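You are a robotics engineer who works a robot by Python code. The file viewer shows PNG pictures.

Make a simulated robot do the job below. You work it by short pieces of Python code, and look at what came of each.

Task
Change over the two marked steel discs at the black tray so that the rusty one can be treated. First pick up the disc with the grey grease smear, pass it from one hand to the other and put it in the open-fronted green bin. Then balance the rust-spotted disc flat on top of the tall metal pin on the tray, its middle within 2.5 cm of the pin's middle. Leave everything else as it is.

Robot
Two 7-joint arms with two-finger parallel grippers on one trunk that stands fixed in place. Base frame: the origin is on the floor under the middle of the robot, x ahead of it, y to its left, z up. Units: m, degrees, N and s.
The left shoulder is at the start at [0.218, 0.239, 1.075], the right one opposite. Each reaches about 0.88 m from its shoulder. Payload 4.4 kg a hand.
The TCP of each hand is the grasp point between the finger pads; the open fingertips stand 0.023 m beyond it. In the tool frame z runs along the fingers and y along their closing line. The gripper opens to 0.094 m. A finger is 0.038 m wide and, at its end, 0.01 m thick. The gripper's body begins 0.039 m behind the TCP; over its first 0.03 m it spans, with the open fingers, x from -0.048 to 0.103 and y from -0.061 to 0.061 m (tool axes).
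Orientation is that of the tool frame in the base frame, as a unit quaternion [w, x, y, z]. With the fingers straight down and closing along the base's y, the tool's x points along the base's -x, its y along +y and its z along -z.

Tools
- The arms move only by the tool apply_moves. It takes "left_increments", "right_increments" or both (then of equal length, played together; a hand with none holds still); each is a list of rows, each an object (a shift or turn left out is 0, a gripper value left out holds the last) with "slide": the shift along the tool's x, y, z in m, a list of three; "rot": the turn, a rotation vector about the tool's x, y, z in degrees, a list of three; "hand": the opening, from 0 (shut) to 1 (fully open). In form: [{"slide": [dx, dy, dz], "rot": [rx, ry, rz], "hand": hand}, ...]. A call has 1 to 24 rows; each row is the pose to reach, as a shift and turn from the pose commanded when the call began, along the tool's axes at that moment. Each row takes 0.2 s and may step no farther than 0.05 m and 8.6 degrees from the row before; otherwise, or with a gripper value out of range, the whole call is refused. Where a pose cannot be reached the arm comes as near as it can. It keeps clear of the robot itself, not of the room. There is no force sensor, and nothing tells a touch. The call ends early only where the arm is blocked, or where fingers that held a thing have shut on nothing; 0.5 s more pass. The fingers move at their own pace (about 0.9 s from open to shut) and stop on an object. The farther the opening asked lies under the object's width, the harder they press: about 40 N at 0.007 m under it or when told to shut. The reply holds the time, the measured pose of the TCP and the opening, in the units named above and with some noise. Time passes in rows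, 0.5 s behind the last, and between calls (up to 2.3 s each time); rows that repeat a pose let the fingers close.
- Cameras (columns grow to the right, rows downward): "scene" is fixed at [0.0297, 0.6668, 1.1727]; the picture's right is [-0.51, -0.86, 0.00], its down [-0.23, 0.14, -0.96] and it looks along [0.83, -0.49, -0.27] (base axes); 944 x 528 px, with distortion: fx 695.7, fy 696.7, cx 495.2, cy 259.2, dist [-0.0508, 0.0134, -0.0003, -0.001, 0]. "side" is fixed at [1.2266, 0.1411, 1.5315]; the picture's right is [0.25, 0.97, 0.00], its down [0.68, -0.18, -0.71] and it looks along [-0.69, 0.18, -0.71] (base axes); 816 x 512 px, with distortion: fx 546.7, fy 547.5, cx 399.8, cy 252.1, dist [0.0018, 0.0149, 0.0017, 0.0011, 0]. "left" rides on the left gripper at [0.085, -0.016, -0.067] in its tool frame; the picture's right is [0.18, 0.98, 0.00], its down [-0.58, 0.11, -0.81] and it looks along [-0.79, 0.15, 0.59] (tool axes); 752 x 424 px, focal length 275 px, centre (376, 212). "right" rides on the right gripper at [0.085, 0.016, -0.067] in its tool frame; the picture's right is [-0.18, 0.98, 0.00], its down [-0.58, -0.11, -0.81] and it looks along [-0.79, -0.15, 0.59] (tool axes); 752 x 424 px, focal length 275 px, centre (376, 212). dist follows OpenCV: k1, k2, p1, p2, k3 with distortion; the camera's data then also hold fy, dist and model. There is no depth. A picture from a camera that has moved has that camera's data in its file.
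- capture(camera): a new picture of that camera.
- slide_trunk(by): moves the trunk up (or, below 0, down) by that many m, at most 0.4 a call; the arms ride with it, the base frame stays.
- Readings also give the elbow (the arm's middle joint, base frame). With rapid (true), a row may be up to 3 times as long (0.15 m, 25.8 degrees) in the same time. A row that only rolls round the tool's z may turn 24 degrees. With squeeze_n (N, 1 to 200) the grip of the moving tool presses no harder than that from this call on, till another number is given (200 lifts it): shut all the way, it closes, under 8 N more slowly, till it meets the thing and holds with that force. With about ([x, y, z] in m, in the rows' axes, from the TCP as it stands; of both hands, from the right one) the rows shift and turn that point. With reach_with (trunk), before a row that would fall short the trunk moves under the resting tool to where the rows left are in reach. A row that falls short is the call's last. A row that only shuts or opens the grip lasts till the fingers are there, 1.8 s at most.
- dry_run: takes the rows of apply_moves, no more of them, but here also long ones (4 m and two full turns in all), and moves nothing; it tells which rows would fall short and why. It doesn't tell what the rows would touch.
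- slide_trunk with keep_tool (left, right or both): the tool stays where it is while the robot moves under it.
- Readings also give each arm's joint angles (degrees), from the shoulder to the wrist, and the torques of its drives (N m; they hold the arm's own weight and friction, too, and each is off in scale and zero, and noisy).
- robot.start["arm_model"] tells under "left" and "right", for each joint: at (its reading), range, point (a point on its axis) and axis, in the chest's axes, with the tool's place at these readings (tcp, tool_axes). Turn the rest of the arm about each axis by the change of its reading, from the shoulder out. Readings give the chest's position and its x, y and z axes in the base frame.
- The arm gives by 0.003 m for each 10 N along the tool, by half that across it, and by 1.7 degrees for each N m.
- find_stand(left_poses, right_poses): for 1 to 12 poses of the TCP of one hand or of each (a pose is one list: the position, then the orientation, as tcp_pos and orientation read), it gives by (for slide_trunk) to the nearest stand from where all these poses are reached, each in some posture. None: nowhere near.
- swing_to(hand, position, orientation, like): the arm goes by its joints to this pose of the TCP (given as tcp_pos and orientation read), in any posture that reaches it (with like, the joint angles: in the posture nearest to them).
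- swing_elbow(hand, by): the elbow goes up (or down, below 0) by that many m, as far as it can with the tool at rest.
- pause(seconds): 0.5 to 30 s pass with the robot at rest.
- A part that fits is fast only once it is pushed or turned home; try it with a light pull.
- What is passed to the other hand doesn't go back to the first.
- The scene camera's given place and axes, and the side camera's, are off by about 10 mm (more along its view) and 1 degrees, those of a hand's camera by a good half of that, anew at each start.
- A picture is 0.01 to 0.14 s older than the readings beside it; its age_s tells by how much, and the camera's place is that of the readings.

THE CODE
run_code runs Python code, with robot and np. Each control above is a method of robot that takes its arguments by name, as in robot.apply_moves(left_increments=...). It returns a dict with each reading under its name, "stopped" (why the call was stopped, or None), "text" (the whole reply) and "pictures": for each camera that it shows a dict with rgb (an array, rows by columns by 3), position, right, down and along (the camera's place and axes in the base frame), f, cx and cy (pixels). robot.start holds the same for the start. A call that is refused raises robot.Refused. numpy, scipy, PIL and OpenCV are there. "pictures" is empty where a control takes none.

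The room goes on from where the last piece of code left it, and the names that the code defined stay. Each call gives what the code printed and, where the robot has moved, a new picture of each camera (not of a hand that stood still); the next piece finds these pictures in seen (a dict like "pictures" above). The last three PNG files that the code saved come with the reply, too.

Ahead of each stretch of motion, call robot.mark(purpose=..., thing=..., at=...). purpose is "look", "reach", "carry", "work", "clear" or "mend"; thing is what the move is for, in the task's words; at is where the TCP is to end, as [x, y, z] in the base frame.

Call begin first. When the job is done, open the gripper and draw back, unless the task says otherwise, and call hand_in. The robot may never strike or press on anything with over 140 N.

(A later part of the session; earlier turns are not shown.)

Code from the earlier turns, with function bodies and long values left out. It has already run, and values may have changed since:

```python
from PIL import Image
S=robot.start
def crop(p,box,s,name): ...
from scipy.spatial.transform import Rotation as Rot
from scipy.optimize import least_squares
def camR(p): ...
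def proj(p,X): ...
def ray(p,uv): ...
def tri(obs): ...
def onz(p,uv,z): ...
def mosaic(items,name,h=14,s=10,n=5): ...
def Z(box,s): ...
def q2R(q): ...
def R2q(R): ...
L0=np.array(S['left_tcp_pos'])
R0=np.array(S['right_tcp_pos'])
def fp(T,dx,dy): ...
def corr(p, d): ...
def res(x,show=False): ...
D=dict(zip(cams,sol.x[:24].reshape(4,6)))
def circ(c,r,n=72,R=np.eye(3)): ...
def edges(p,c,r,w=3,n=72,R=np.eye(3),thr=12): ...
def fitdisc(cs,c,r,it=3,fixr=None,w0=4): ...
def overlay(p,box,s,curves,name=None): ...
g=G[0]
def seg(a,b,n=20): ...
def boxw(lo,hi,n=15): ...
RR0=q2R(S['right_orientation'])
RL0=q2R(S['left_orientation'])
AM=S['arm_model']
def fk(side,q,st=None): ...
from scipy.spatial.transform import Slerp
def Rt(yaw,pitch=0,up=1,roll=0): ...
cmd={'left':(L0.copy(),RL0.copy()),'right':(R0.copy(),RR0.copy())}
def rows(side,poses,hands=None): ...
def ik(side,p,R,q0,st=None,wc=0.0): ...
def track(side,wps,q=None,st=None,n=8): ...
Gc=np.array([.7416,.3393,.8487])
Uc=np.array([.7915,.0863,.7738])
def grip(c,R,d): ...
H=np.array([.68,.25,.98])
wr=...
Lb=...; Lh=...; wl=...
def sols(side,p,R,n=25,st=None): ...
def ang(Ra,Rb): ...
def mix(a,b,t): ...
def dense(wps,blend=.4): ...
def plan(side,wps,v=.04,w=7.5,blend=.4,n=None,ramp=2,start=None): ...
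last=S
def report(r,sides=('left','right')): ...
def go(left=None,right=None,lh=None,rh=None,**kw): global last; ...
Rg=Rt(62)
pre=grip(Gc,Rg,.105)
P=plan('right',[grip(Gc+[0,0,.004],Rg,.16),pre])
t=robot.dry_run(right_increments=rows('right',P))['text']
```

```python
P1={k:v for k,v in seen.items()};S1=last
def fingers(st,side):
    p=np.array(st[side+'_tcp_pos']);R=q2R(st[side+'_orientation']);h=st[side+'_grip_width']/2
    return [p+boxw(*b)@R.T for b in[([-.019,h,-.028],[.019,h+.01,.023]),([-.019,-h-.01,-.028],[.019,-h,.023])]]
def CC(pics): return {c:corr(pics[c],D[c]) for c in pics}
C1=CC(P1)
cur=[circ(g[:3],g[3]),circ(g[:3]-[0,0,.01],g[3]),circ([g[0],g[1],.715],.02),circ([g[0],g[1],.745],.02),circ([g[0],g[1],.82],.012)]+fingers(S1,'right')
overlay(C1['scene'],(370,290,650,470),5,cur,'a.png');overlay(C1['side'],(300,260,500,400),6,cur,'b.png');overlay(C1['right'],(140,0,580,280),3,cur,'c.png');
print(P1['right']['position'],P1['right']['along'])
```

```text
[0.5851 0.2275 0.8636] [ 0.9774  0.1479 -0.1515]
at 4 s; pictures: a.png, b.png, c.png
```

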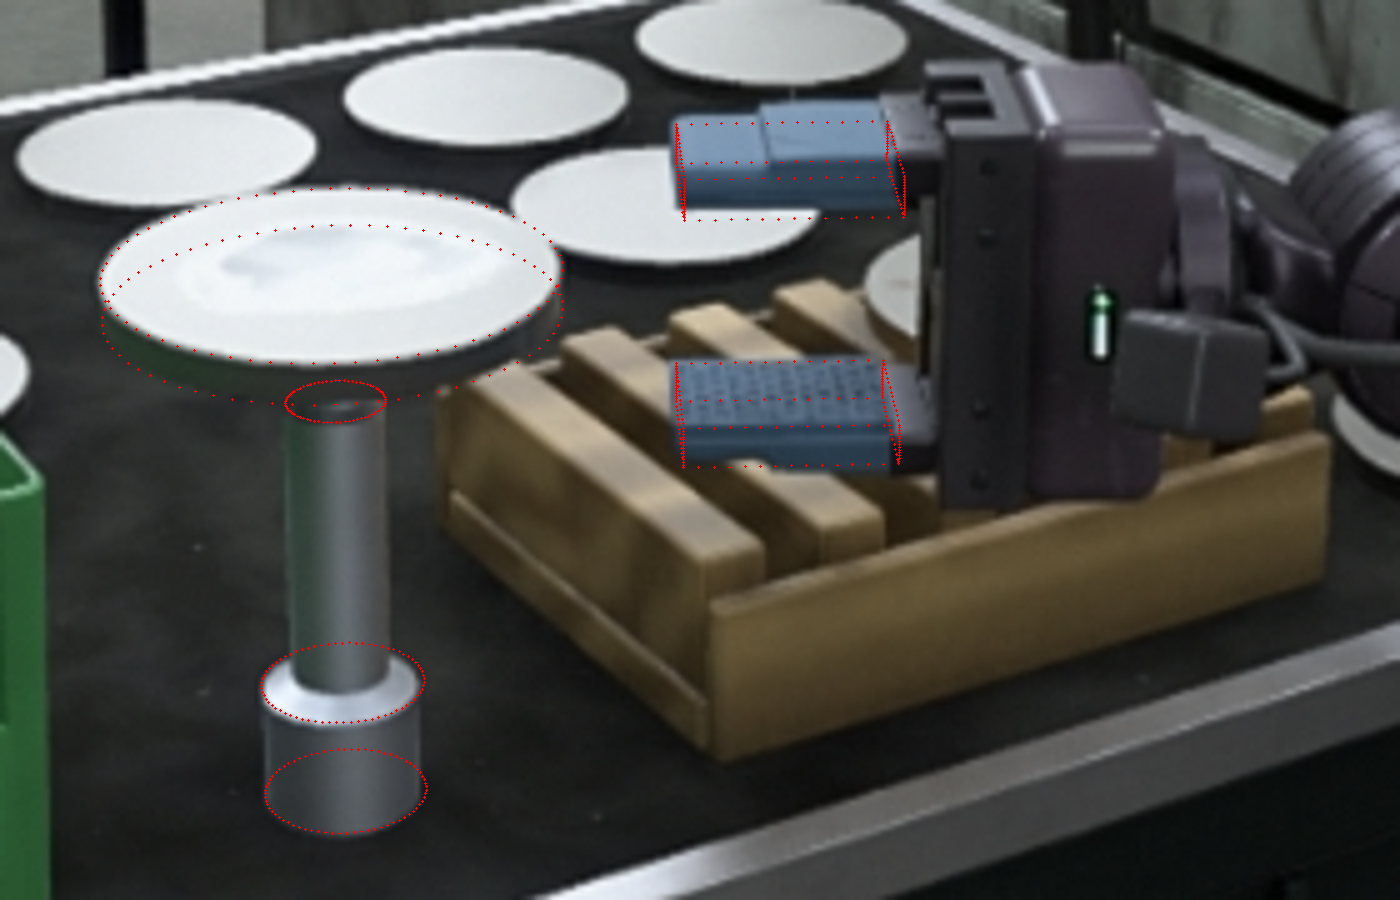

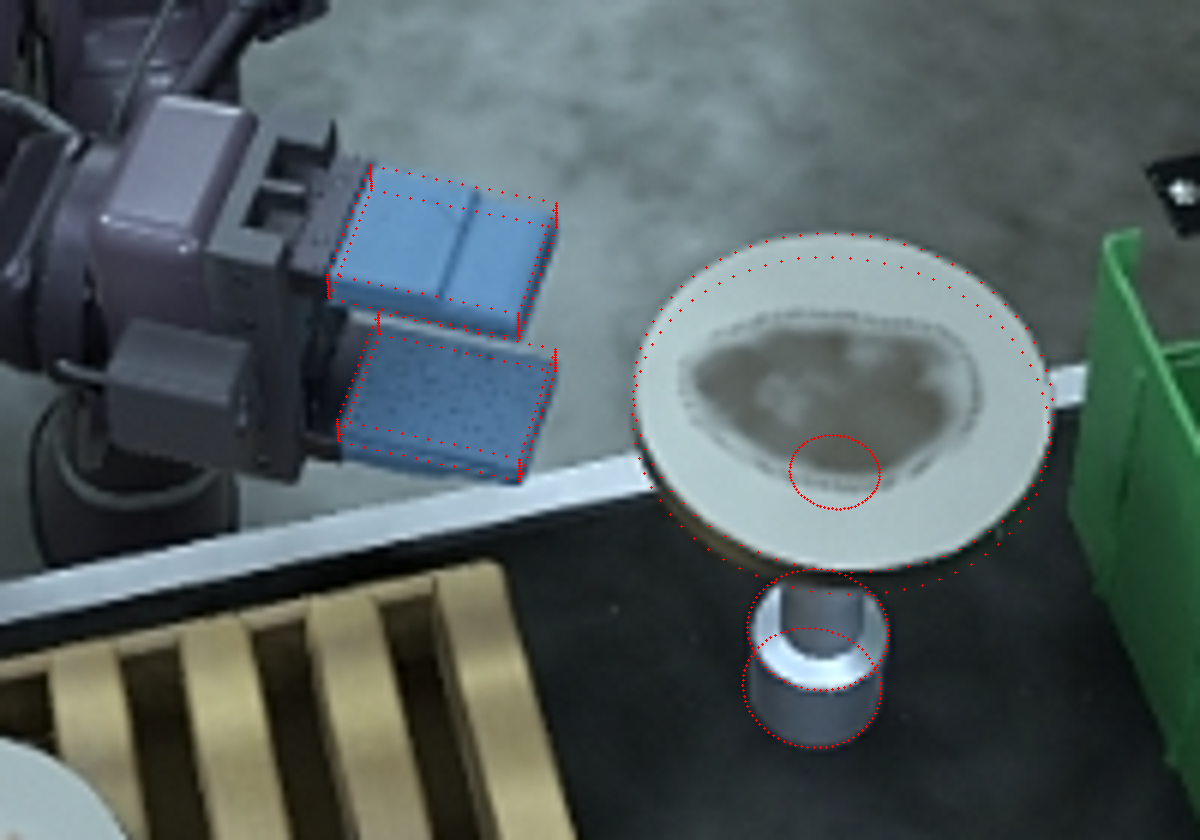

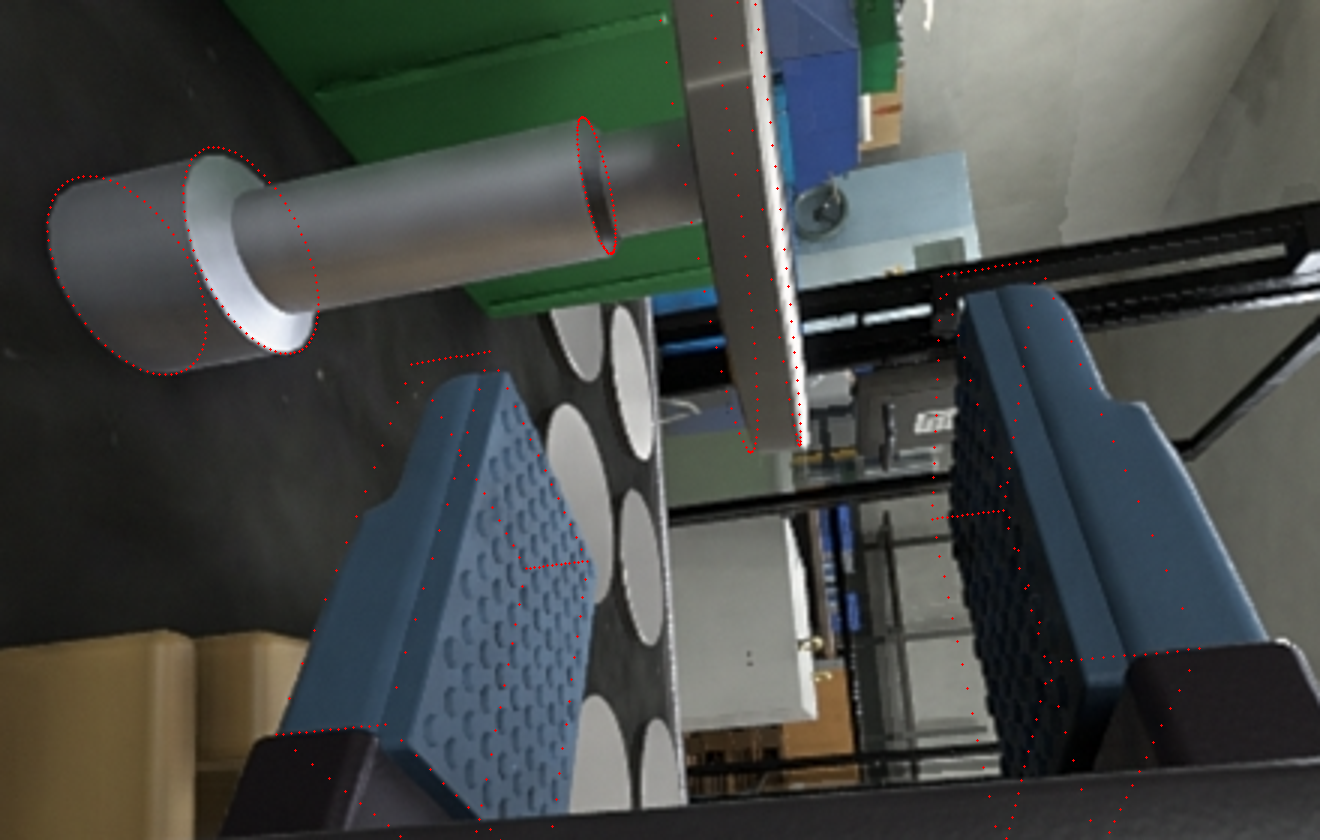

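```python
tg=grip(Gc+[.001,0,0],Rg,.047)
P=plan('right',[tg],v=.022,ramp=1);print(len(P))
r=go(right=P+[tg],rh=list(np.linspace(.55,.36,len(P)))+[0])
```

```text
4
t 5.7 stopped None chest [0.172, -0.0002, 1.0834]
right [0.7205, 0.2967, 0.8473] err [-0.     -0.0011 -0.0014] rot err(tool) [-0.18 -0.07 -0.04] grip 0.0102 
   q [77.4, 1.2, -41.3, 70.7, -144.3, 11.1, -97.2] elbow [0.4639, -0.1371, 0.8089] 
   tau [23.63, -3.73, 6.21, 7.07, -0.14, -0.34, -0.19]
at 6 s; pictures: scene, right, side
```

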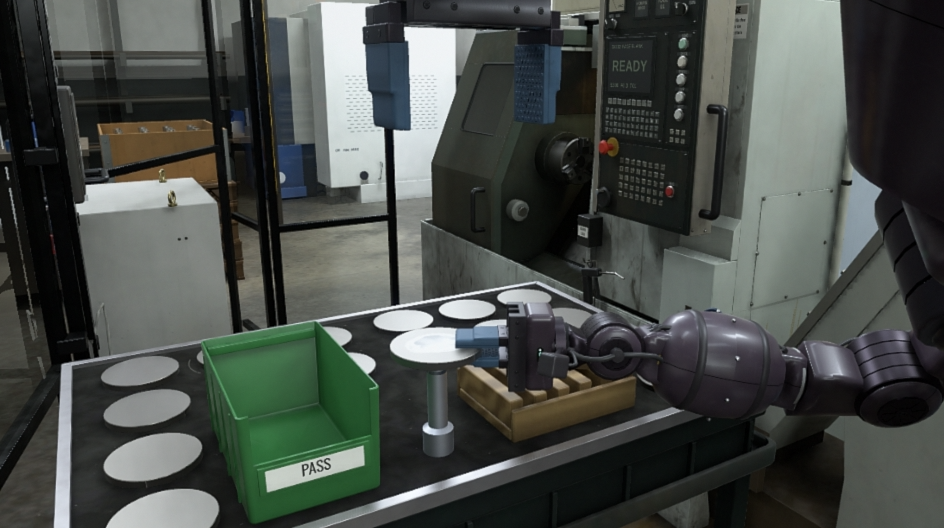

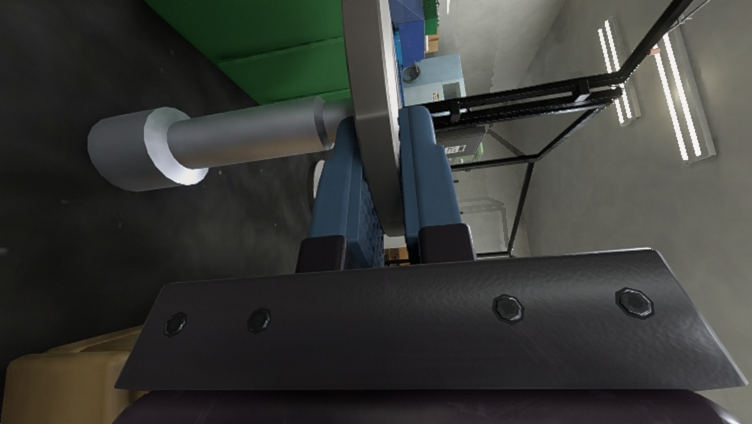

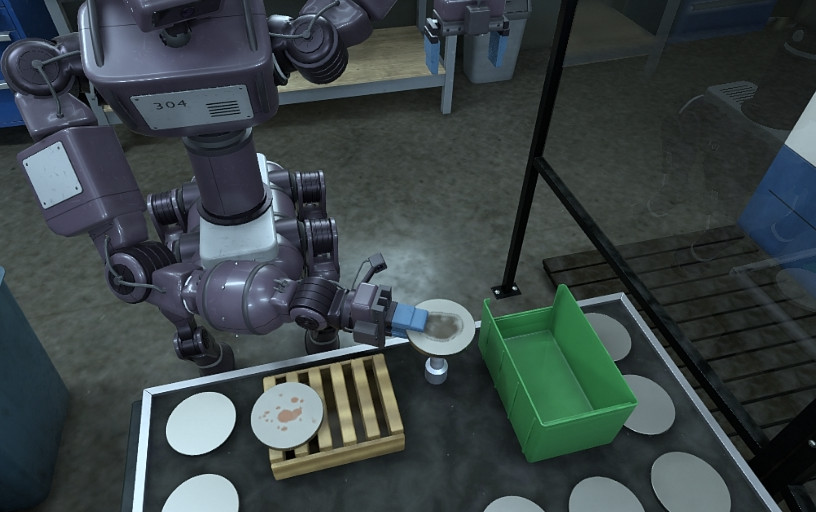

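```python
P2=dict(seen);S2=last
H=np.array([.70,.25,.97]);Rh=Rt(75);Lh=Rt(-60,0,-1)
tg=grip(H,Rh,.047)
P=plan('right',[(cmd['right'][0]+[0,0,.06],Rg),tg],v=.025,ramp=3);print(len(P))
robot.mark(purpose='carry',thing='disc with the grey grease smear',at=[float(v) for v in tg[0]])
r=go(right=P)
lp=grip(H,Lh,.125)
q0=np.array(r['left_joint angles'])
for seed in([37,58,15,110,120,-44,36],[45,50,15,110,110,-50,40]):
    q1,e=ik('left',lp[0],lp[1],np.array(seed,float),r);print(q1,e)
    for t in np.linspace(0,1,9):
        p,R,J,_=fk('left',q0+(q1-q0)*t,r);print(p,J[3],J[5])
```

```text
10
t 8.1 stopped None chest [0.1726, 0.0, 1.0832]
right [0.6892, 0.2049, 0.9693] err [ 0.0014  0.0003 -0.0007] rot err(tool) [ 0.21 -0.21 -0.27] grip 0.0102 
   q [83.1, 21.7, -43.6, 96.6, -121.1, 23.4, -97.5] elbow [0.523, -0.2542, 0.8519] 
   tau [30.52, -1.27, 16.46, 7.62, -0.09, -2.74, -0.07]
[ 26.4978  53.9221  23.752  113.1705 126.0317 -52.2451  31.7662] 0.0023992578057989915
[0.4514 0.4475 1.1549] [0.1109 0.5146 1.3077] [0.4513 0.4477 1.3169]
[0.5068 0.407  1.1258] [0.1802 0.5457 1.289 ] [0.5044 0.422  1.2871]
[0.548  0.363  1.0948] [0.241  0.5703 1.2503] [0.5444 0.4018 1.252 ]
[0.5769 0.3221 1.0675] [0.2881 0.5877 1.1945] [0.5728 0.3903 1.2144]
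[0.5975 0.2908 1.0469] [0.3174 0.5973 1.1263] [0.5914 0.39   1.1749]
[0.6137 0.2753 1.032 ] [0.3266 0.5982 1.0511] [0.601  0.4019 1.1323]
[0.6276 0.2804 1.0184] [0.315  0.5896 0.9747] [0.6004 0.4256 1.0848]
[0.6374 0.3083 0.9997] [0.2841 0.5708 0.9033] [0.587  0.4592 1.0307]
[0.6375 0.3583 0.97  ] [0.2367 0.5412 0.842 ] [0.5565 0.4985 0.97  ]
[ 30.0935  47.2041  27.3026 113.3722 118.5159 -58.987   36.9466] 0.002603974408323149
[0.4514 0.4475 1.1549] [0.1109 0.5146 1.3077] [0.4513 0.4477 1.3169]
[0.508  0.4062 1.1266] [0.1831 0.5484 1.2857] [0.5053 0.4195 1.2881]
[0.5498 0.361  1.097 ] [0.2467 0.5738 1.2427] [0.5451 0.3971 1.2549]
[0.579  0.3191 1.0718] [0.2961 0.5901 1.1821] [0.573  0.3844 1.2199]
[0.5996 0.2875 1.0533] [0.3272 0.5966 1.1087] [0.5914 0.3842 1.183 ]
[0.6158 0.2727 1.0399] [0.3375 0.5925 1.0284] [0.6011 0.3975 1.1421]
[0.6295 0.2791 1.0263] [0.3265 0.5773 0.9477] [0.601  0.4235 1.0941]
[0.6388 0.3084 1.0052] [0.2959 0.5503 0.8729] [0.5878 0.4589 1.0368]
[0.6375 0.3583 0.97  ] [0.249  0.5116 0.8096] [0.5565 0.4985 0.97  ]
at 8 s; pictures: scene, right, side
```

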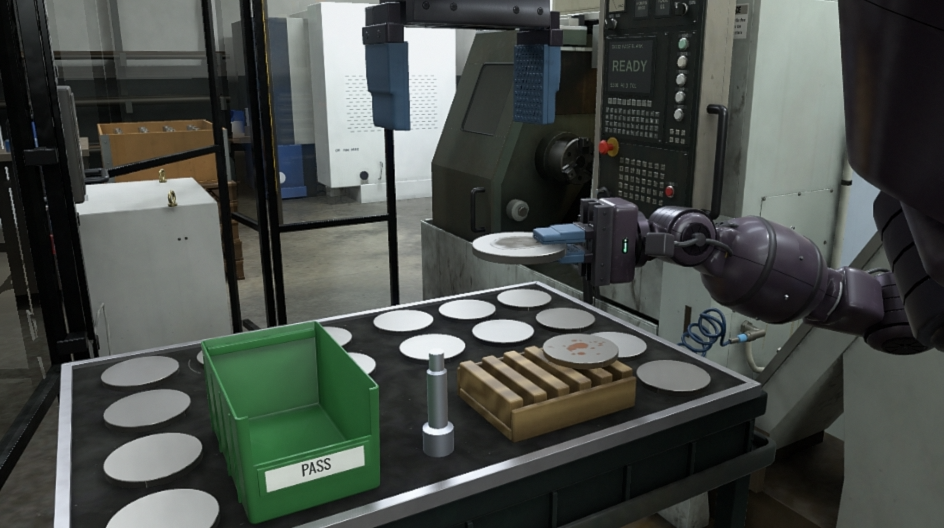

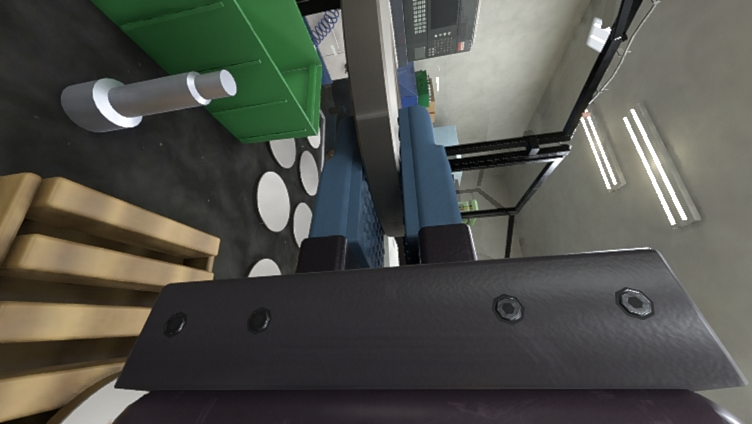

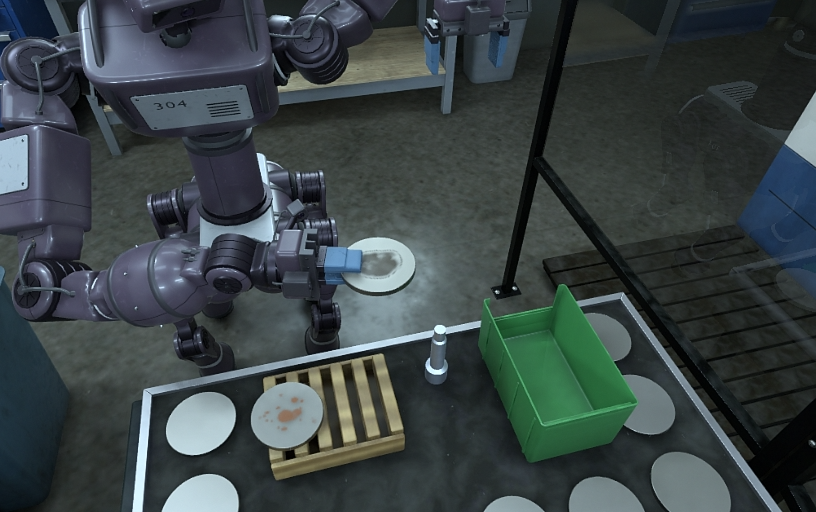

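```python
P3=dict(seen);S3=last;C3=CC(P3)
f=fitdisc([C3['scene'],C3['side']],H+[0,0,.005],.0546,fixr=.0546);print(f)
from scipy.spatial import cKDTree
def gripcloud(side,p,R,w):
    h=w/2;sg=1 if side=='right' else -1
    cy=sorted([sg*-.006,sg*.038])
    bs=[([-.019,h,0],[.019,h+.01,.023]),([-.019,-h-.01,0],[.019,-h,.023]),([-.019,h,-.039],[.019,h+.014,0]),([-.019,-h-.014,-.039],[.019,-h,0]),([-.028,-.047,-.093],[.028,.047,-.039]),([-.048,-.016,-.085],[-.028,.016,-.048]),([.068,cy[0],-.1],[.103,cy[1],-.056]),([.03,cy[0],-.103],[.075,cy[1],-.085])]
    return np.vstack([p+boxw(*b,n=12)@R.T for b in bs])
obst=cKDTree(np.vstack([gripcloud('right',*cmd['right'],.01),circ(H,.055),circ(H+[0,0,.005],.055)]))
for d_ in(.125,.15,.17):
  lp=grip(H,Lh,d_)
  for seed in([37,58,15,110,120,-44,36],[30,68,12,110,138,-38,24]):
    q1,e=ik('left',lp[0],lp[1],np.array(seed,float),r)
    print(d_,q1.round(),[round(obst.query(gripcloud('left',*fk('left',q0+(q1-q0)*t,r)[:2],.094))[0].min(),3) for t in np.linspace(.3,1,8)])
    track('left',[grip(H,Lh,.047),grip([.78,.504,.94],Rt(0,45,-1),.046),grip([.82,.504,.77],Rt(0,58,-1),.046)],q1,r)
cur=[circ([g[0],g[1],.8437],.009),circ([g[0],g[1],.715],.02),circ([g[0],g[1],.745],.02),circ([g[0],g[1],.82],.012),circ(f[0][:3],.0546)]
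overlay(C3['scene'],(400,210,640,470),4,cur+fingers(S3,'right'),'a.png');overlay(C3['side'],(310,225,480,395),6,cur+fingers(S3,'right'),'b.png');overlay(C3['right'],(50,50,260,150),6,cur[:4],'c.png');
```

```text
(array([0.7004, 0.2495, 0.9748, 0.0546]), np.float64(0.4828178283471781), [54, 61])
0.125 [ 26.  54.  24. 113. 126. -52.  32.] [np.float64(0.127), np.float64(0.086), np.float64(0.047), np.float64(0.018), np.float64(0.001), np.float64(0.005), np.float64(0.026), np.float64(0.063)]
left [ 37.  50.  15. 114. 113. -49.  40.] err 0.0 elbow [0.293 0.51  0.819] wrist [0.595 0.431 0.97 ]
left [ 41.  78.  10. 102.  63. -66. 112.] err 0.0 elbow [0.314 0.592 0.984] wrist [0.633 0.504 1.087]
left [ 52.  61.  -2.  84.  53. -70. 100.] err 0.0 elbow [0.368 0.533 0.893] wrist [0.71  0.504 0.946]
0.125 [ 22.  64.  19. 113. 140. -44.  21.] [np.float64(0.13), np.float64(0.088), np.float64(0.049), np.float64(0.022), np.float64(0.007), np.float64(0.013), np.float64(0.031), np.float64(0.063)]
left [ 36.  56.  11. 114. 120. -43.  36.] err 0.0 elbow [0.288 0.535 0.847] wrist [0.595 0.431 0.97 ]
left [ 38.  86.   5. 102.  67. -58. 116.] err 0.0 elbow [0.305 0.603 1.03 ] wrist [0.633 0.504 1.087]
left [ 52.  65.  -7.  84.  56. -67. 102.] err 0.0 elbow [0.367 0.545 0.913] wrist [0.71  0.504 0.946]
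0.15 [ 24.  53.  27. 112. 128. -56.  31.] [np.float64(0.128), np.float64(0.088), np.float64(0.051), np.float64(0.024), np.float64(0.01), np.float64(0.012), np.float64(0.039), np.float64(0.083)]
left [ 37.  49.  15. 114. 113. -49.  40.] err 0.0 elbow [0.293 0.509 0.818] wrist [0.595 0.431 0.97 ]
left [ 41.  78.  10. 102.  62. -67. 112.] err 0.0 elbow [0.314 0.592 0.982] wrist [0.633 0.504 1.087]
left [ 52.  61.  -2.  84.  53. -70. 100.] err 0.0 elbow [0.368 0.532 0.892] wrist [0.71  0.504 0.946]
0.15 [ 18.  63.  23. 112. 141. -47.  20.] [np.float64(0.129), np.float64(0.089), np.float64(0.053), np.float64(0.028), np.float64(0.015), np.float64(0.019), np.float64(0.043), np.float64(0.083)]
left [ 36.  55.  11. 114. 119. -43.  36.] err 0.0 elbow [0.288 0.533 0.846] wrist [0.595 0.431 0.97 ]
left [ 39.  86.   5. 102.  67. -59. 116.] err 0.0 elbow [0.306 0.602 1.027] wrist [0.633 0.504 1.087]
left [ 52.  65.  -7.  84.  56. -67. 102.] err 0.0 elbow [0.367 0.544 0.912] wrist [0.71  0.504 0.946]
0.17 [ 22.  53.  30. 112. 129. -58.  30.] [np.float64(0.129), np.float64(0.09), np.float64(0.054), np.float64(0.03), np.float64(0.018), np.float64(0.022), np.float64(0.052), np.float64(0.101)]
left [ 37.  49.  15. 114. 112. -49.  41.] err 0.0 elbow [0.293 0.507 0.817] wrist [0.595 0.431 0.97 ]
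left [ 41.  78.  10. 102.  62. -67. 111.] err 0.0 elbow [0.315 0.591 0.98 ] wrist [0.633 0.504 1.087]
left [ 52.  61.  -1.  84.  52. -70.  99.] err 0.0 elbow [0.368 0.532 0.891] wrist [0.71  0.504 0.946]
0.17 [ 16.  62.  26. 111. 142. -50.  20.] [np.float64(0.13), np.float64(0.091), np.float64(0.055), np.float64(0.032), np.float64(0.022), np.float64(0.027), np.float64(0.055), np.float64(0.101)]
left [ 36.  55.  12. 114. 119. -43.  37.] err 0.0 elbow [0.288 0.532 0.844] wrist [0.595 0.431 0.97 ]
left [ 39.  85.   6. 102.  67. -59. 115.] err 0.0 elbow [0.306 0.602 1.025] wrist [0.633 0.504 1.087]
left [ 52.  65.  -6.  84.  56. -67. 102.] err 0.0 elbow [0.367 0.544 0.911] wrist [0.71  0.504 0.946]
at 8 s; pictures: a.png, b.png, c.png
```

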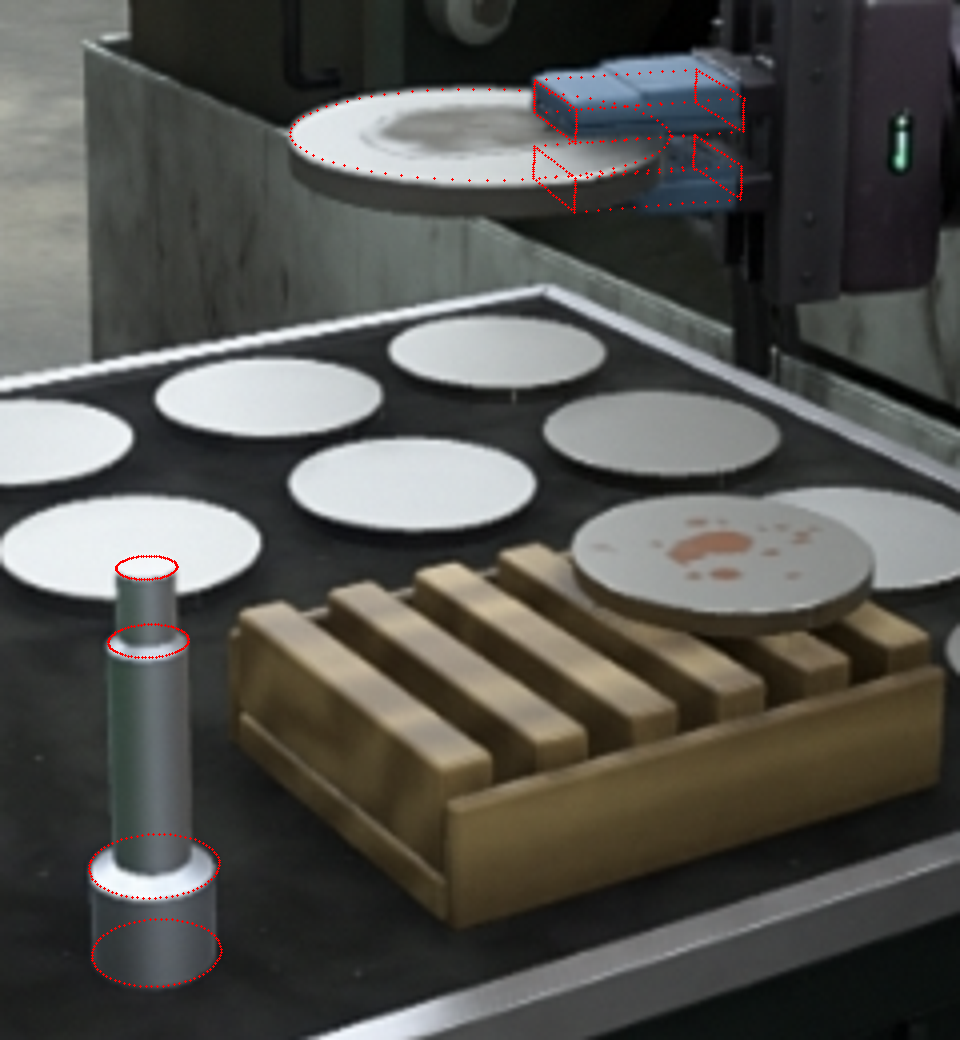

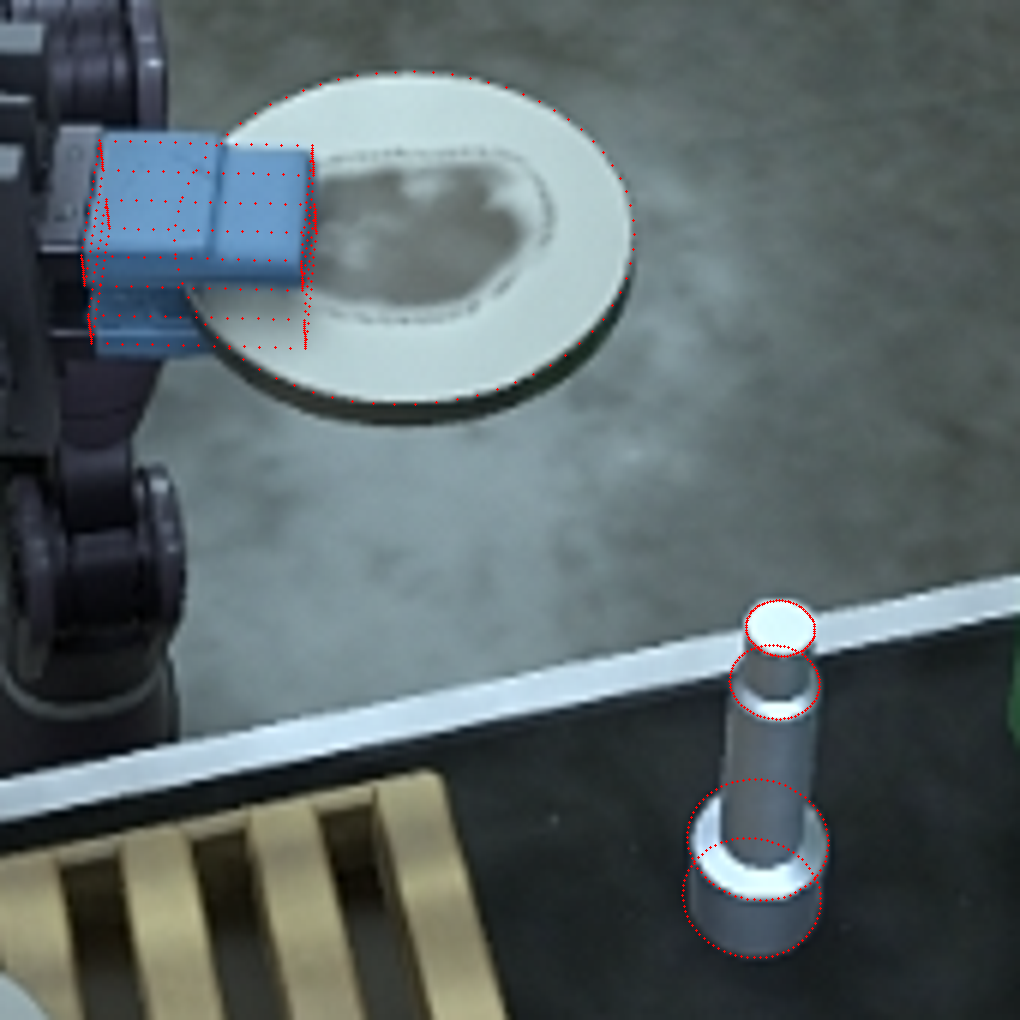

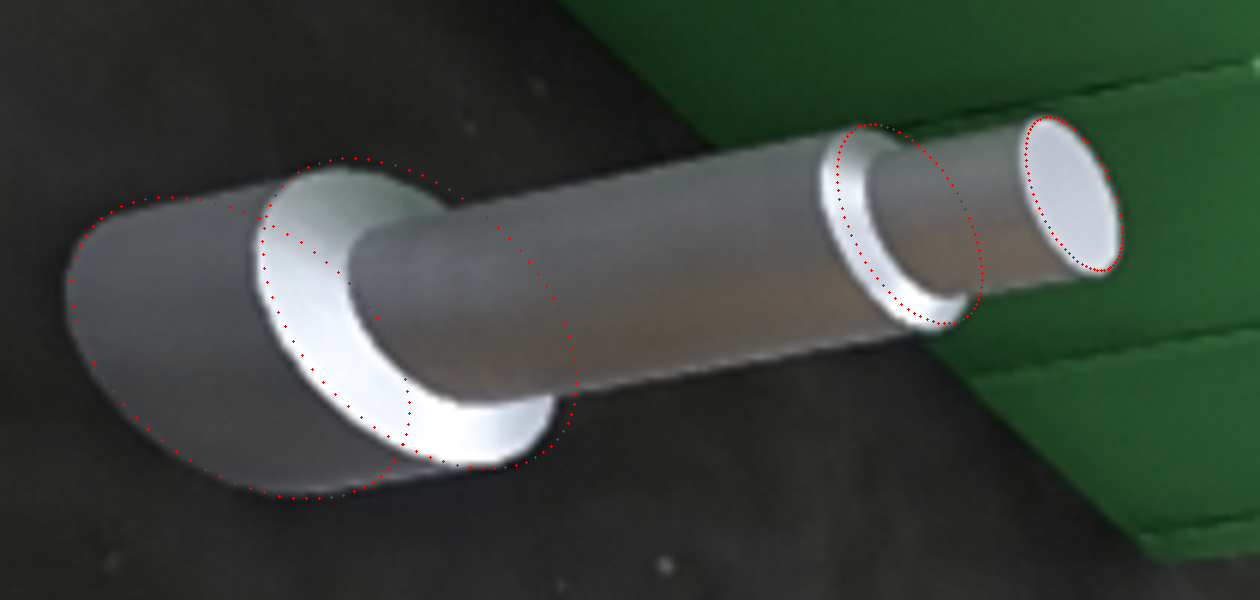

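```python
for pos,R_ in[((.59,.42,1.0),Rt(-55,0,-1)),((.60,.40,1.02),Rt(-55,10,-1)),((.60,.42,1.0),Rt(-48,8,-1)),((.59,.40,1.0),Rt(-48,12,-1)),((.58,.42,.99),Rt(-50,10,-1)),((.60,.44,.99),Rt(-50,10,-1))]:
  for seed in([30,62,15,112,130,-46,28],[25,72,12,112,140,-42,22]):
    q1,e=ik('left',np.array(pos),R_,np.array(seed,float),r)
    print(pos,q1.round(),[float(round(obst.query(gripcloud('left',*fk('left',q0+(q1-q0)*t,r)[:2],.094))[0].min(),3)) for t in np.linspace(.3,1,8)])
```

```text
(0.59, 0.42, 1.0) [ 14.  57.  37. 116. 134. -52.  30.] [0.122, 0.089, 0.057, 0.038, 0.031, 0.039, 0.071, 0.126]
(0.59, 0.42, 1.0) [  9.  63.  35. 115. 143. -47.  23.] [0.122, 0.089, 0.057, 0.039, 0.032, 0.04, 0.071, 0.126]
(0.6, 0.4, 1.02) [ 13.  66.  37. 118. 128. -50.  41.] [0.128, 0.098, 0.07, 0.049, 0.039, 0.043, 0.066, 0.111]
(0.6, 0.4, 1.02) [  6.  72.  37. 118. 136. -44.  33.] [0.127, 0.096, 0.068, 0.047, 0.038, 0.042, 0.066, 0.111]
(0.6, 0.42, 1.0) [  9.  63.  37. 118. 125. -44.  40.] [0.121, 0.09, 0.057, 0.037, 0.03, 0.041, 0.075, 0.125]
(0.6, 0.42, 1.0) [  3.  69.  37. 118. 135. -38.  32.] [0.12, 0.088, 0.056, 0.037, 0.031, 0.042, 0.076, 0.125]
(0.59, 0.4, 1.0) [  7.  65.  38. 123. 120. -43.  46.] [0.118, 0.084, 0.059, 0.042, 0.037, 0.045, 0.073, 0.118]
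(0.59, 0.4, 1.0) [ -1.  72.  38. 122. 130. -36.  38.] [0.116, 0.082, 0.059, 0.044, 0.039, 0.047, 0.074, 0.118]
(0.58, 0.42, 0.99) [  7.  61.  39. 120. 125. -48.  39.] [0.118, 0.085, 0.059, 0.043, 0.04, 0.052, 0.087, 0.134]
(0.58, 0.42, 0.99) [  0.  67.  39. 120. 134. -42.  32.] [0.116, 0.083, 0.06, 0.045, 0.043, 0.055, 0.088, 0.134]
(0.6, 0.44, 0.99) [ 10.  63.  38. 115. 127. -50.  36.] [0.128, 0.096, 0.063, 0.043, 0.038, 0.054, 0.093, 0.138]
(0.6, 0.44, 0.99) [  4.  69.  37. 114. 136. -44.  29.] [0.127, 0.094, 0.061, 0.042, 0.039, 0.054, 0.093, 0.138]
at 8 s; pictures: none, as the robot has not moved
```

```python
pos,R_=np.array((.585,.42,1.035)),Rt(-56,15,-1)
q1,e=ik('left',pos,R_,np.array([40,62,10,115,122,-48,36.]),r)
cl=min(obst.query(gripcloud('left',*fk('left',q0+(q1-q0)*t,r)[:2],.094))[0].min() for t in np.linspace(.3,1,30));print(q1,cl)
track('left',[grip(H,Lh,.11),grip(H,Lh,.047),grip([.78,.504,.94],Rt(0,45,-1),.046),grip([.82,.504,.77],Rt(0,58,-1),.046)],q1,r)
if cl>.05:
    robot.mark(purpose='reach',thing='disc with the grey grease smear, in the right hand',at=[float(v) for v in grip(H,Lh,.05)[0]])
    r=last=robot.swing_to(hand='left',position=[float(v) for v in pos],orientation=R2q(R_),like=[float(v) for v in q1])
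    cmd['left']=(pos,R_);print(r['text']);report(r)
    if not r['stopped']:
        P=plan('left',[grip(H,Lh,.14),grip(H,Lh,.10)],v=.03);print(len(P))
        t=robot.dry_run(left_increments=rows('left',P+[grip(H,Lh,.047),grip([.78,.504,.94],Rt(0,45,-1),.046),grip([.82,.504,.77],Rt(0,58,-1),.046)]))['text'];print(t)
```

```text
[ 16.0882  63.2175  42.7063 117.2022 121.8536 -62.2512  47.7835] 0.06262204909467962
left [ 31.  47.  25. 114. 117. -57.  38.] err 0.0 elbow [0.257 0.51  0.809] wrist [0.564 0.486 0.97 ]
left [ 38.  46.  17. 114. 109. -52.  42.] err 0.0 elbow [0.297 0.493 0.804] wrist [0.595 0.431 0.97 ]
left [ 42.  74.  12. 102.  60. -70. 109.] err 0.0 elbow [0.319 0.584 0.962] wrist [0.633 0.504 1.087]
left [ 52.  59.   1.  84.  51. -72.  98.] err 0.0 elbow [0.369 0.525 0.882] wrist [0.71  0.504 0.946]
time: 13.0
left_tcp_pos: [0.5858, 0.4197, 1.0351]
left_orientation: [0.179, -0.232, 0.757, -0.584]
left_grip_width: 0.0942
left_joint angles: [-6.3, 78.0, 46.3, 116.4, 144.3, -45.9, 29.1]
left_joint torques: [2.35, 14.91, 9.45, 0.15, 0.77, 0.42, -0.13]
left_elbow: [0.1589, 0.6145, 1.0224]
right_tcp_pos: [0.6884, 0.2052, 0.9684]
right_orientation: [0.094, 0.095, 0.701, 0.7]
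right_grip_width: 0.0102
right_joint angles: [82.9, 21.6, -43.4, 96.8, -121.7, 23.5, -96.9]
right_joint torques: [31.47, -0.99, 16.27, 8.09, -0.05, -2.6, -0.09]
right_elbow: [0.5165, -0.2536, 0.8506]
trunk travel left (down, up): [-0.091, 0.297]
chest position: [0.173, -0.0001, 1.0815]
chest axes: [[0.8341, -0.0001, -0.5516], [0.0, 1.0, -0.0002], [0.5516, 0.0002, 0.8341]]
t 13.0 stopped None chest [0.173, -0.0001, 1.0815]
left [0.5858, 0.4197, 1.0351] err [ 0.0008 -0.0003  0.0001] rot err(tool) [ 0.3  -0.08 -0.02] grip 0.0942 
   q [-6.3, 78.0, 46.3, 116.4, 144.3, -45.9, 29.1] elbow [0.1589, 0.6145, 1.0224] 
   tau [2.35, 14.91, 9.45, 0.15, 0.77, 0.42, -0.13]
right [0.6884, 0.2052, 0.9684] err [ 0.0006  0.0006 -0.0016] rot err(tool) [ 0.09 -0.37  0.07] grip 0.0102 
   q [82.9, 21.6, -43.4, 96.8, -121.7, 23.5, -96.9] elbow [0.5165, -0.2536, 0.8506] 
   tau [31.47, -0.99, 16.27, 8.09, -0.05, -2.6, -0.09]
7
every row is in reach
at 13 s; pictures: scene, left, side
```

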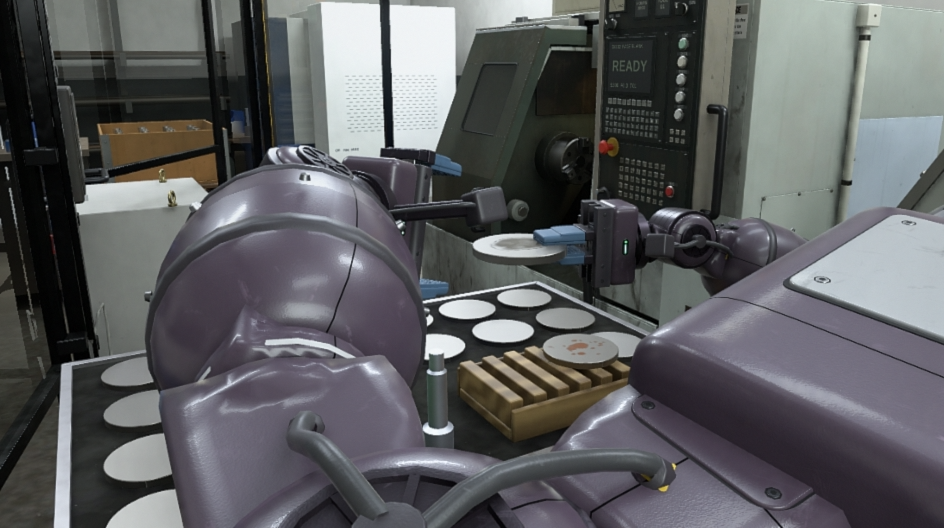

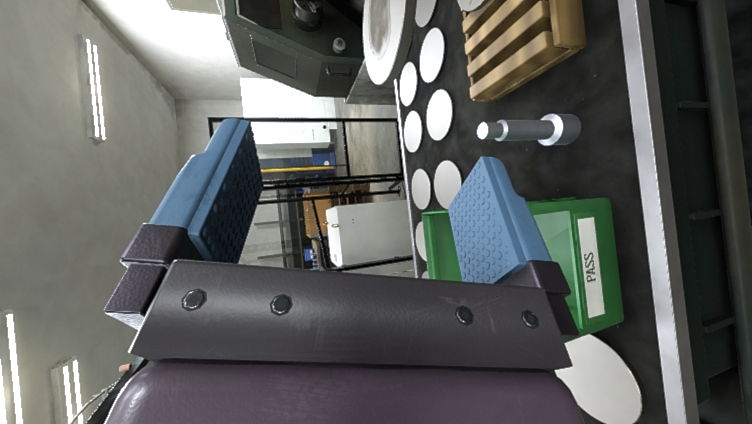

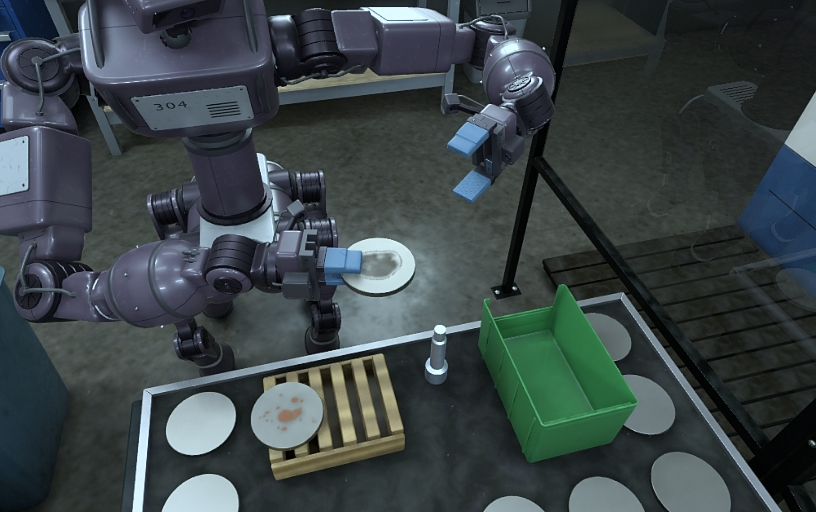

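```python
Hm=np.array([.6998,.2497,.9688])
tg=grip(Hm,Lh,.050)
P=plan('left',[grip(Hm,Lh,.135),tg],v=.028,ramp=3,blend=.35);print(len(P))
r=go(left=P+[tg],lh=list(np.linspace(1,.38,len(P)))+[0]);report(r,['right'])
```

```text
10
t 17.0 stopped None chest [0.1731, -0.0002, 1.0815]
left [0.6758, 0.2922, 0.9697] err [ 0.001  -0.0008  0.0009] rot err(tool) [-0.21 -0.1   0.14] grip 0.0097 
   q [32.9, 67.2, 4.8, 114.1, 136.9, -33.1, 23.7] elbow [0.2825, 0.5755, 0.9076] 
   tau [11.5, 17.81, 9.94, 4.46, 0.87, 0.9, -0.07]
t 17.0 stopped None chest [0.1731, -0.0002, 1.0815]
right [0.6884, 0.2048, 0.9675] err [ 0.0006  0.0002 -0.0025] rot err(tool) [-0.3  -0.27  0.2 ] grip 0.0102 
   q [82.8, 21.6, -43.4, 96.9, -121.6, 23.2, -97.0] elbow [0.5209, -0.2526, 0.8514] 
   tau [29.16, -1.25, 14.27, 6.87, -0.38, -1.62, -0.12]
at 17 s; pictures: scene, left, side
```

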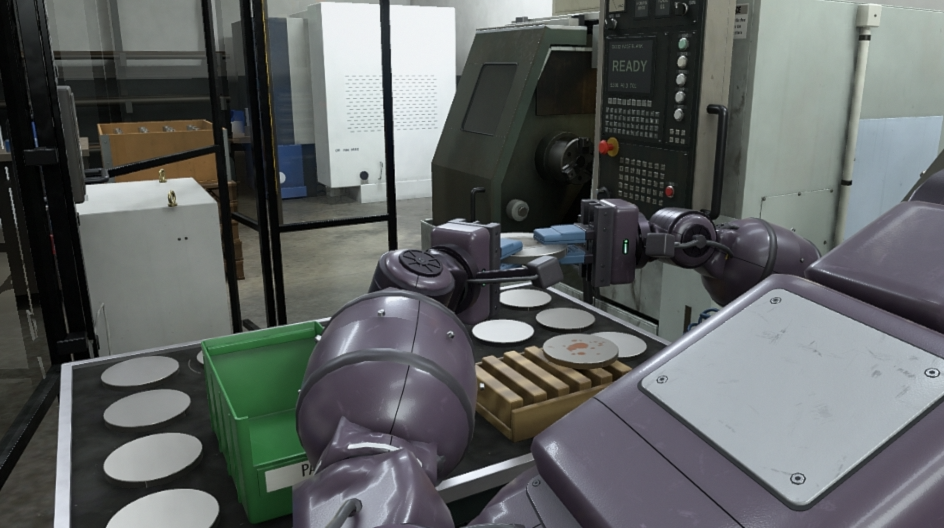

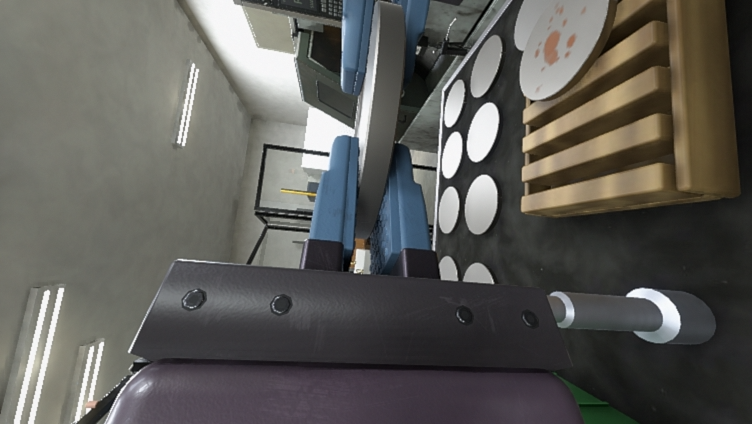

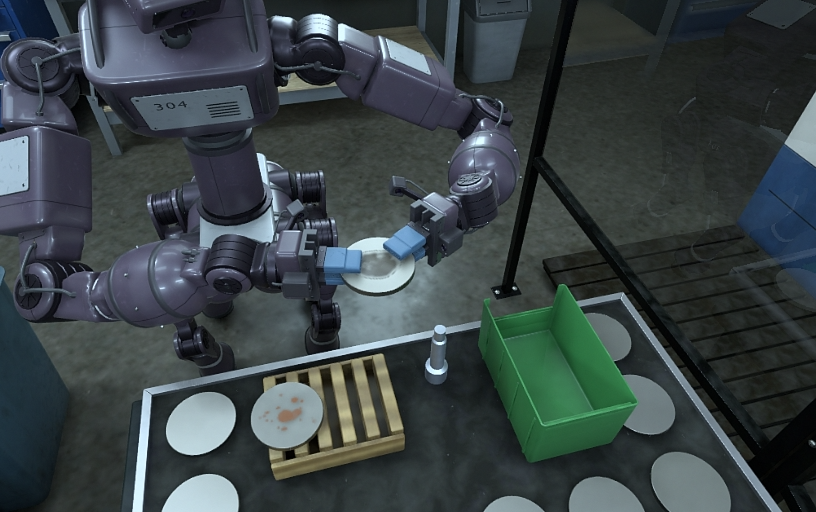

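```python
tg=grip(H,Rh,.135)
P=plan('right',[tg],v=.03,ramp=1)
robot.mark(purpose='clear',thing='disc with the grey grease smear',at=[float(v) for v in tg[0]])
r=go(right=[cmd['right']]+P,rh=.45);report(r,['left'])
pl=robot.capture(camera='left')['pictures']['left'];Image.fromarray(pl['rgb']).save('a.png')
```

```text
t 18.8 stopped None chest [0.1731, -0.0003, 1.0815]
right [0.6675, 0.1181, 0.9686] err [ 0.0024 -0.0015 -0.0014] rot err(tool) [-0.13 -0.36  0.26] grip 0.0419 
   q [76.3, 32.7, -40.4, 109.8, -118.0, 24.3, -96.3] elbow [0.5007, -0.336, 0.8402] 
   tau [25.07, 0.89, 11.64, 4.54, -0.05, -0.9, -0.19]
t 18.8 stopped None chest [0.1731, -0.0003, 1.0815]
left [0.6739, 0.2929, 0.9671] err [-0.0009 -0.0001 -0.0017] rot err(tool) [-0.73  0.1   0.11] grip 0.0096 
   q [32.9, 67.5, 4.5, 114.0, 136.7, -33.0, 23.9] elbow [0.2844, 0.5733, 0.9084] 
   tau [14.39, 17.79, 11.78, 4.55, 1.38, 1.19, -0.06]
at 19 s; pictures: scene, right, side, a.png
```

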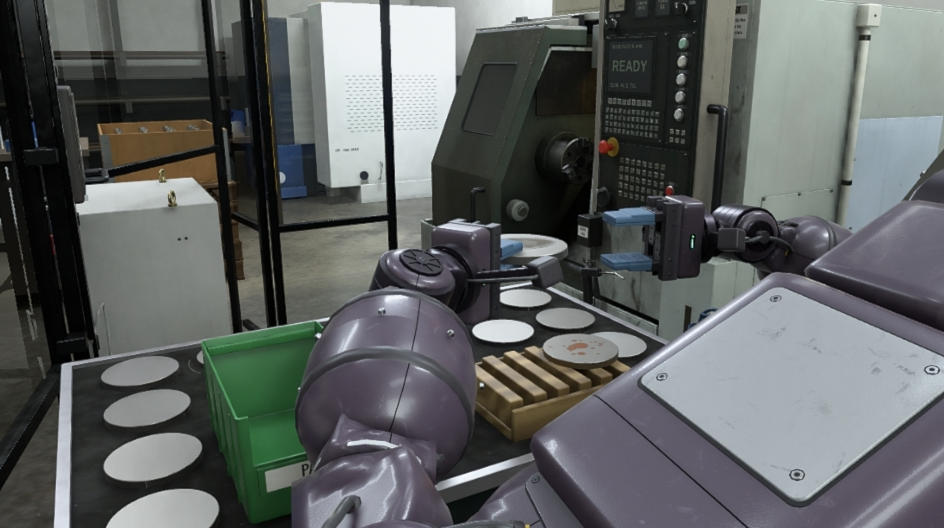

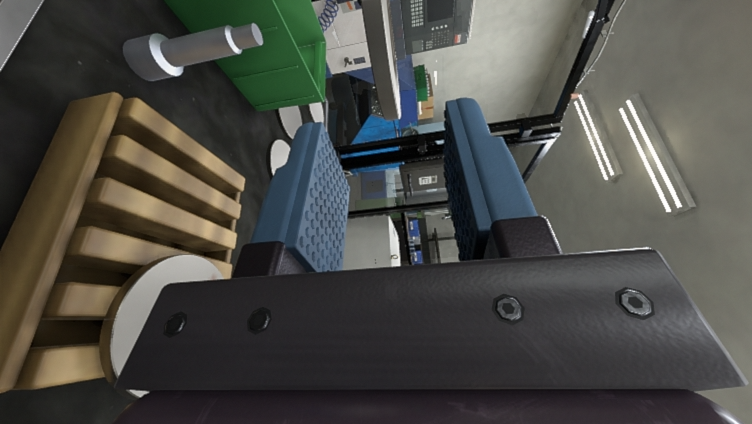

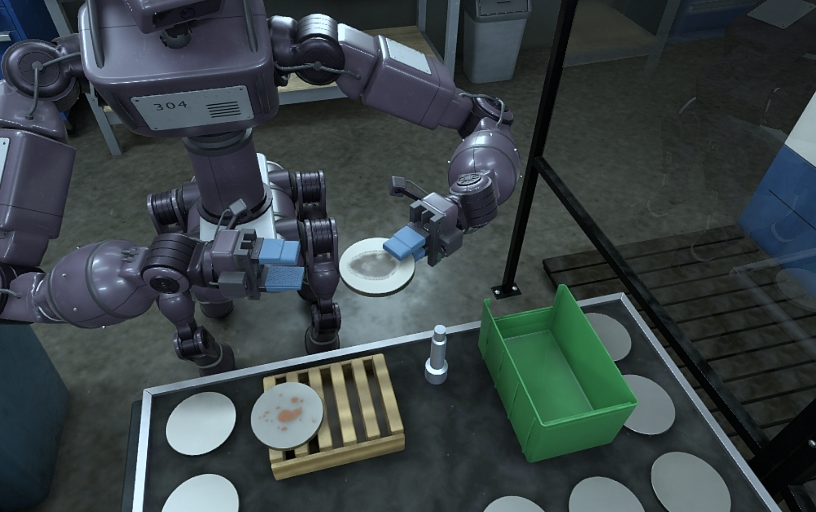

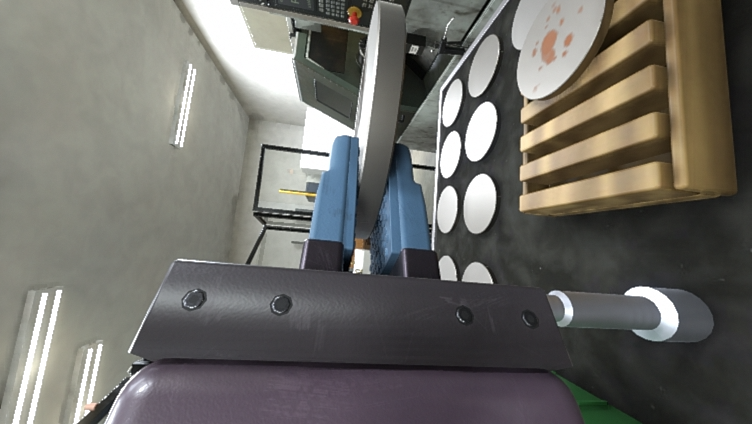

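```python
C4=CC(seen);f=fitdisc([C4['scene'],C4['side']],Hm+[0,0,.003],.0546,fixr=.0546);print(f)
print('disc in left tool',q2R(r['left_orientation']).T@(f[0][:3]-[0,0,.005]-r['left_tcp_pos']))
def grid(xs,ys,zs,h=.004):
    a=[np.linspace(v[0],v[1],max(1,int(abs(v[1]-v[0])/h)+1)) for v in(xs,ys,zs)];return np.array(np.meshgrid(*a)).reshape(3,-1).T
binpts=np.vstack([grid((.696,.929),(.434,.434),(.715,.839)),grid((.696,.929),(.574,.574),(.715,.839)),grid((.918,.918),(.43,.578),(.715,.839)),grid((.70,.70),(.43,.578),(.715,.783)),grid((.70,.70),(.43,.441),(.78,.839)),grid((.70,.70),(.566,.578),(.78,.839)),grid((.73,.753),(.327,.351),(.8,.844))])
bt=cKDTree(binpts)
Lb=Rt(0,54,-1)
fin=grip([.852,.504,.7665],Lb,.05)
P=plan('left',[grip([.79,.504,.98],Rt(0,40,-1),.05),grip([.845,.504,.825],Lb,.05)],v=.03,w=6.5,ramp=3,blend=.35);print(len(P))
def cl(p,R,w=.01,disc=True):
    pts_=gripcloud('left',p,R,w)
    if disc: pts_=np.vstack([pts_,circ(p+.05*R[:,2],.0546,R=R[:,[0,2,1]])])
    return float(round(bt.query(pts_)[0].min(),3))
cs=[cl(*p) for p in P];print(cs,cl(*fin),cl(*fin,.094,False))
t=robot.dry_run(left_increments=rows('left',P+[fin]))['text'];print(t)
if 'every row' in t and min(cs)>.012:
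    robot.mark(purpose='carry',thing='disc with the grey grease smear, to the green bin',at=[float(v) for v in fin[0]])
    r=go(left=P)
```

```text
(array([0.7   , 0.2493, 0.9727, 0.0546]), np.float64(0.23344847331669796), [46, 70])
disc in left tool [-0.0009 -0.0013  0.0508]
19
[0.094, 0.096, 0.102, 0.107, 0.107, 0.111, 0.118, 0.119, 0.113, 0.108, 0.104, 0.098, 0.086, 0.063, 0.04, 0.023, 0.016, 0.016, 0.016] 0.01 0.01
every row is in reach
t 23.7 stopped None chest [0.1732, -0.0, 1.0818]
left [0.8143, 0.5034, 0.8649] err [-0.0013 -0.0006 -0.0006] rot err(tool) [ 0.25  0.15 -0.05] grip 0.0096 
   q [-49.5, 133.1, 51.9, 76.2, 105.2, -22.7, 109.5] elbow [0.4146, 0.5197, 1.1667] 
   tau [22.61, -4.56, 9.64, -6.81, -0.16, 1.55, -0.09]
at 24 s; pictures: scene, left, side
```

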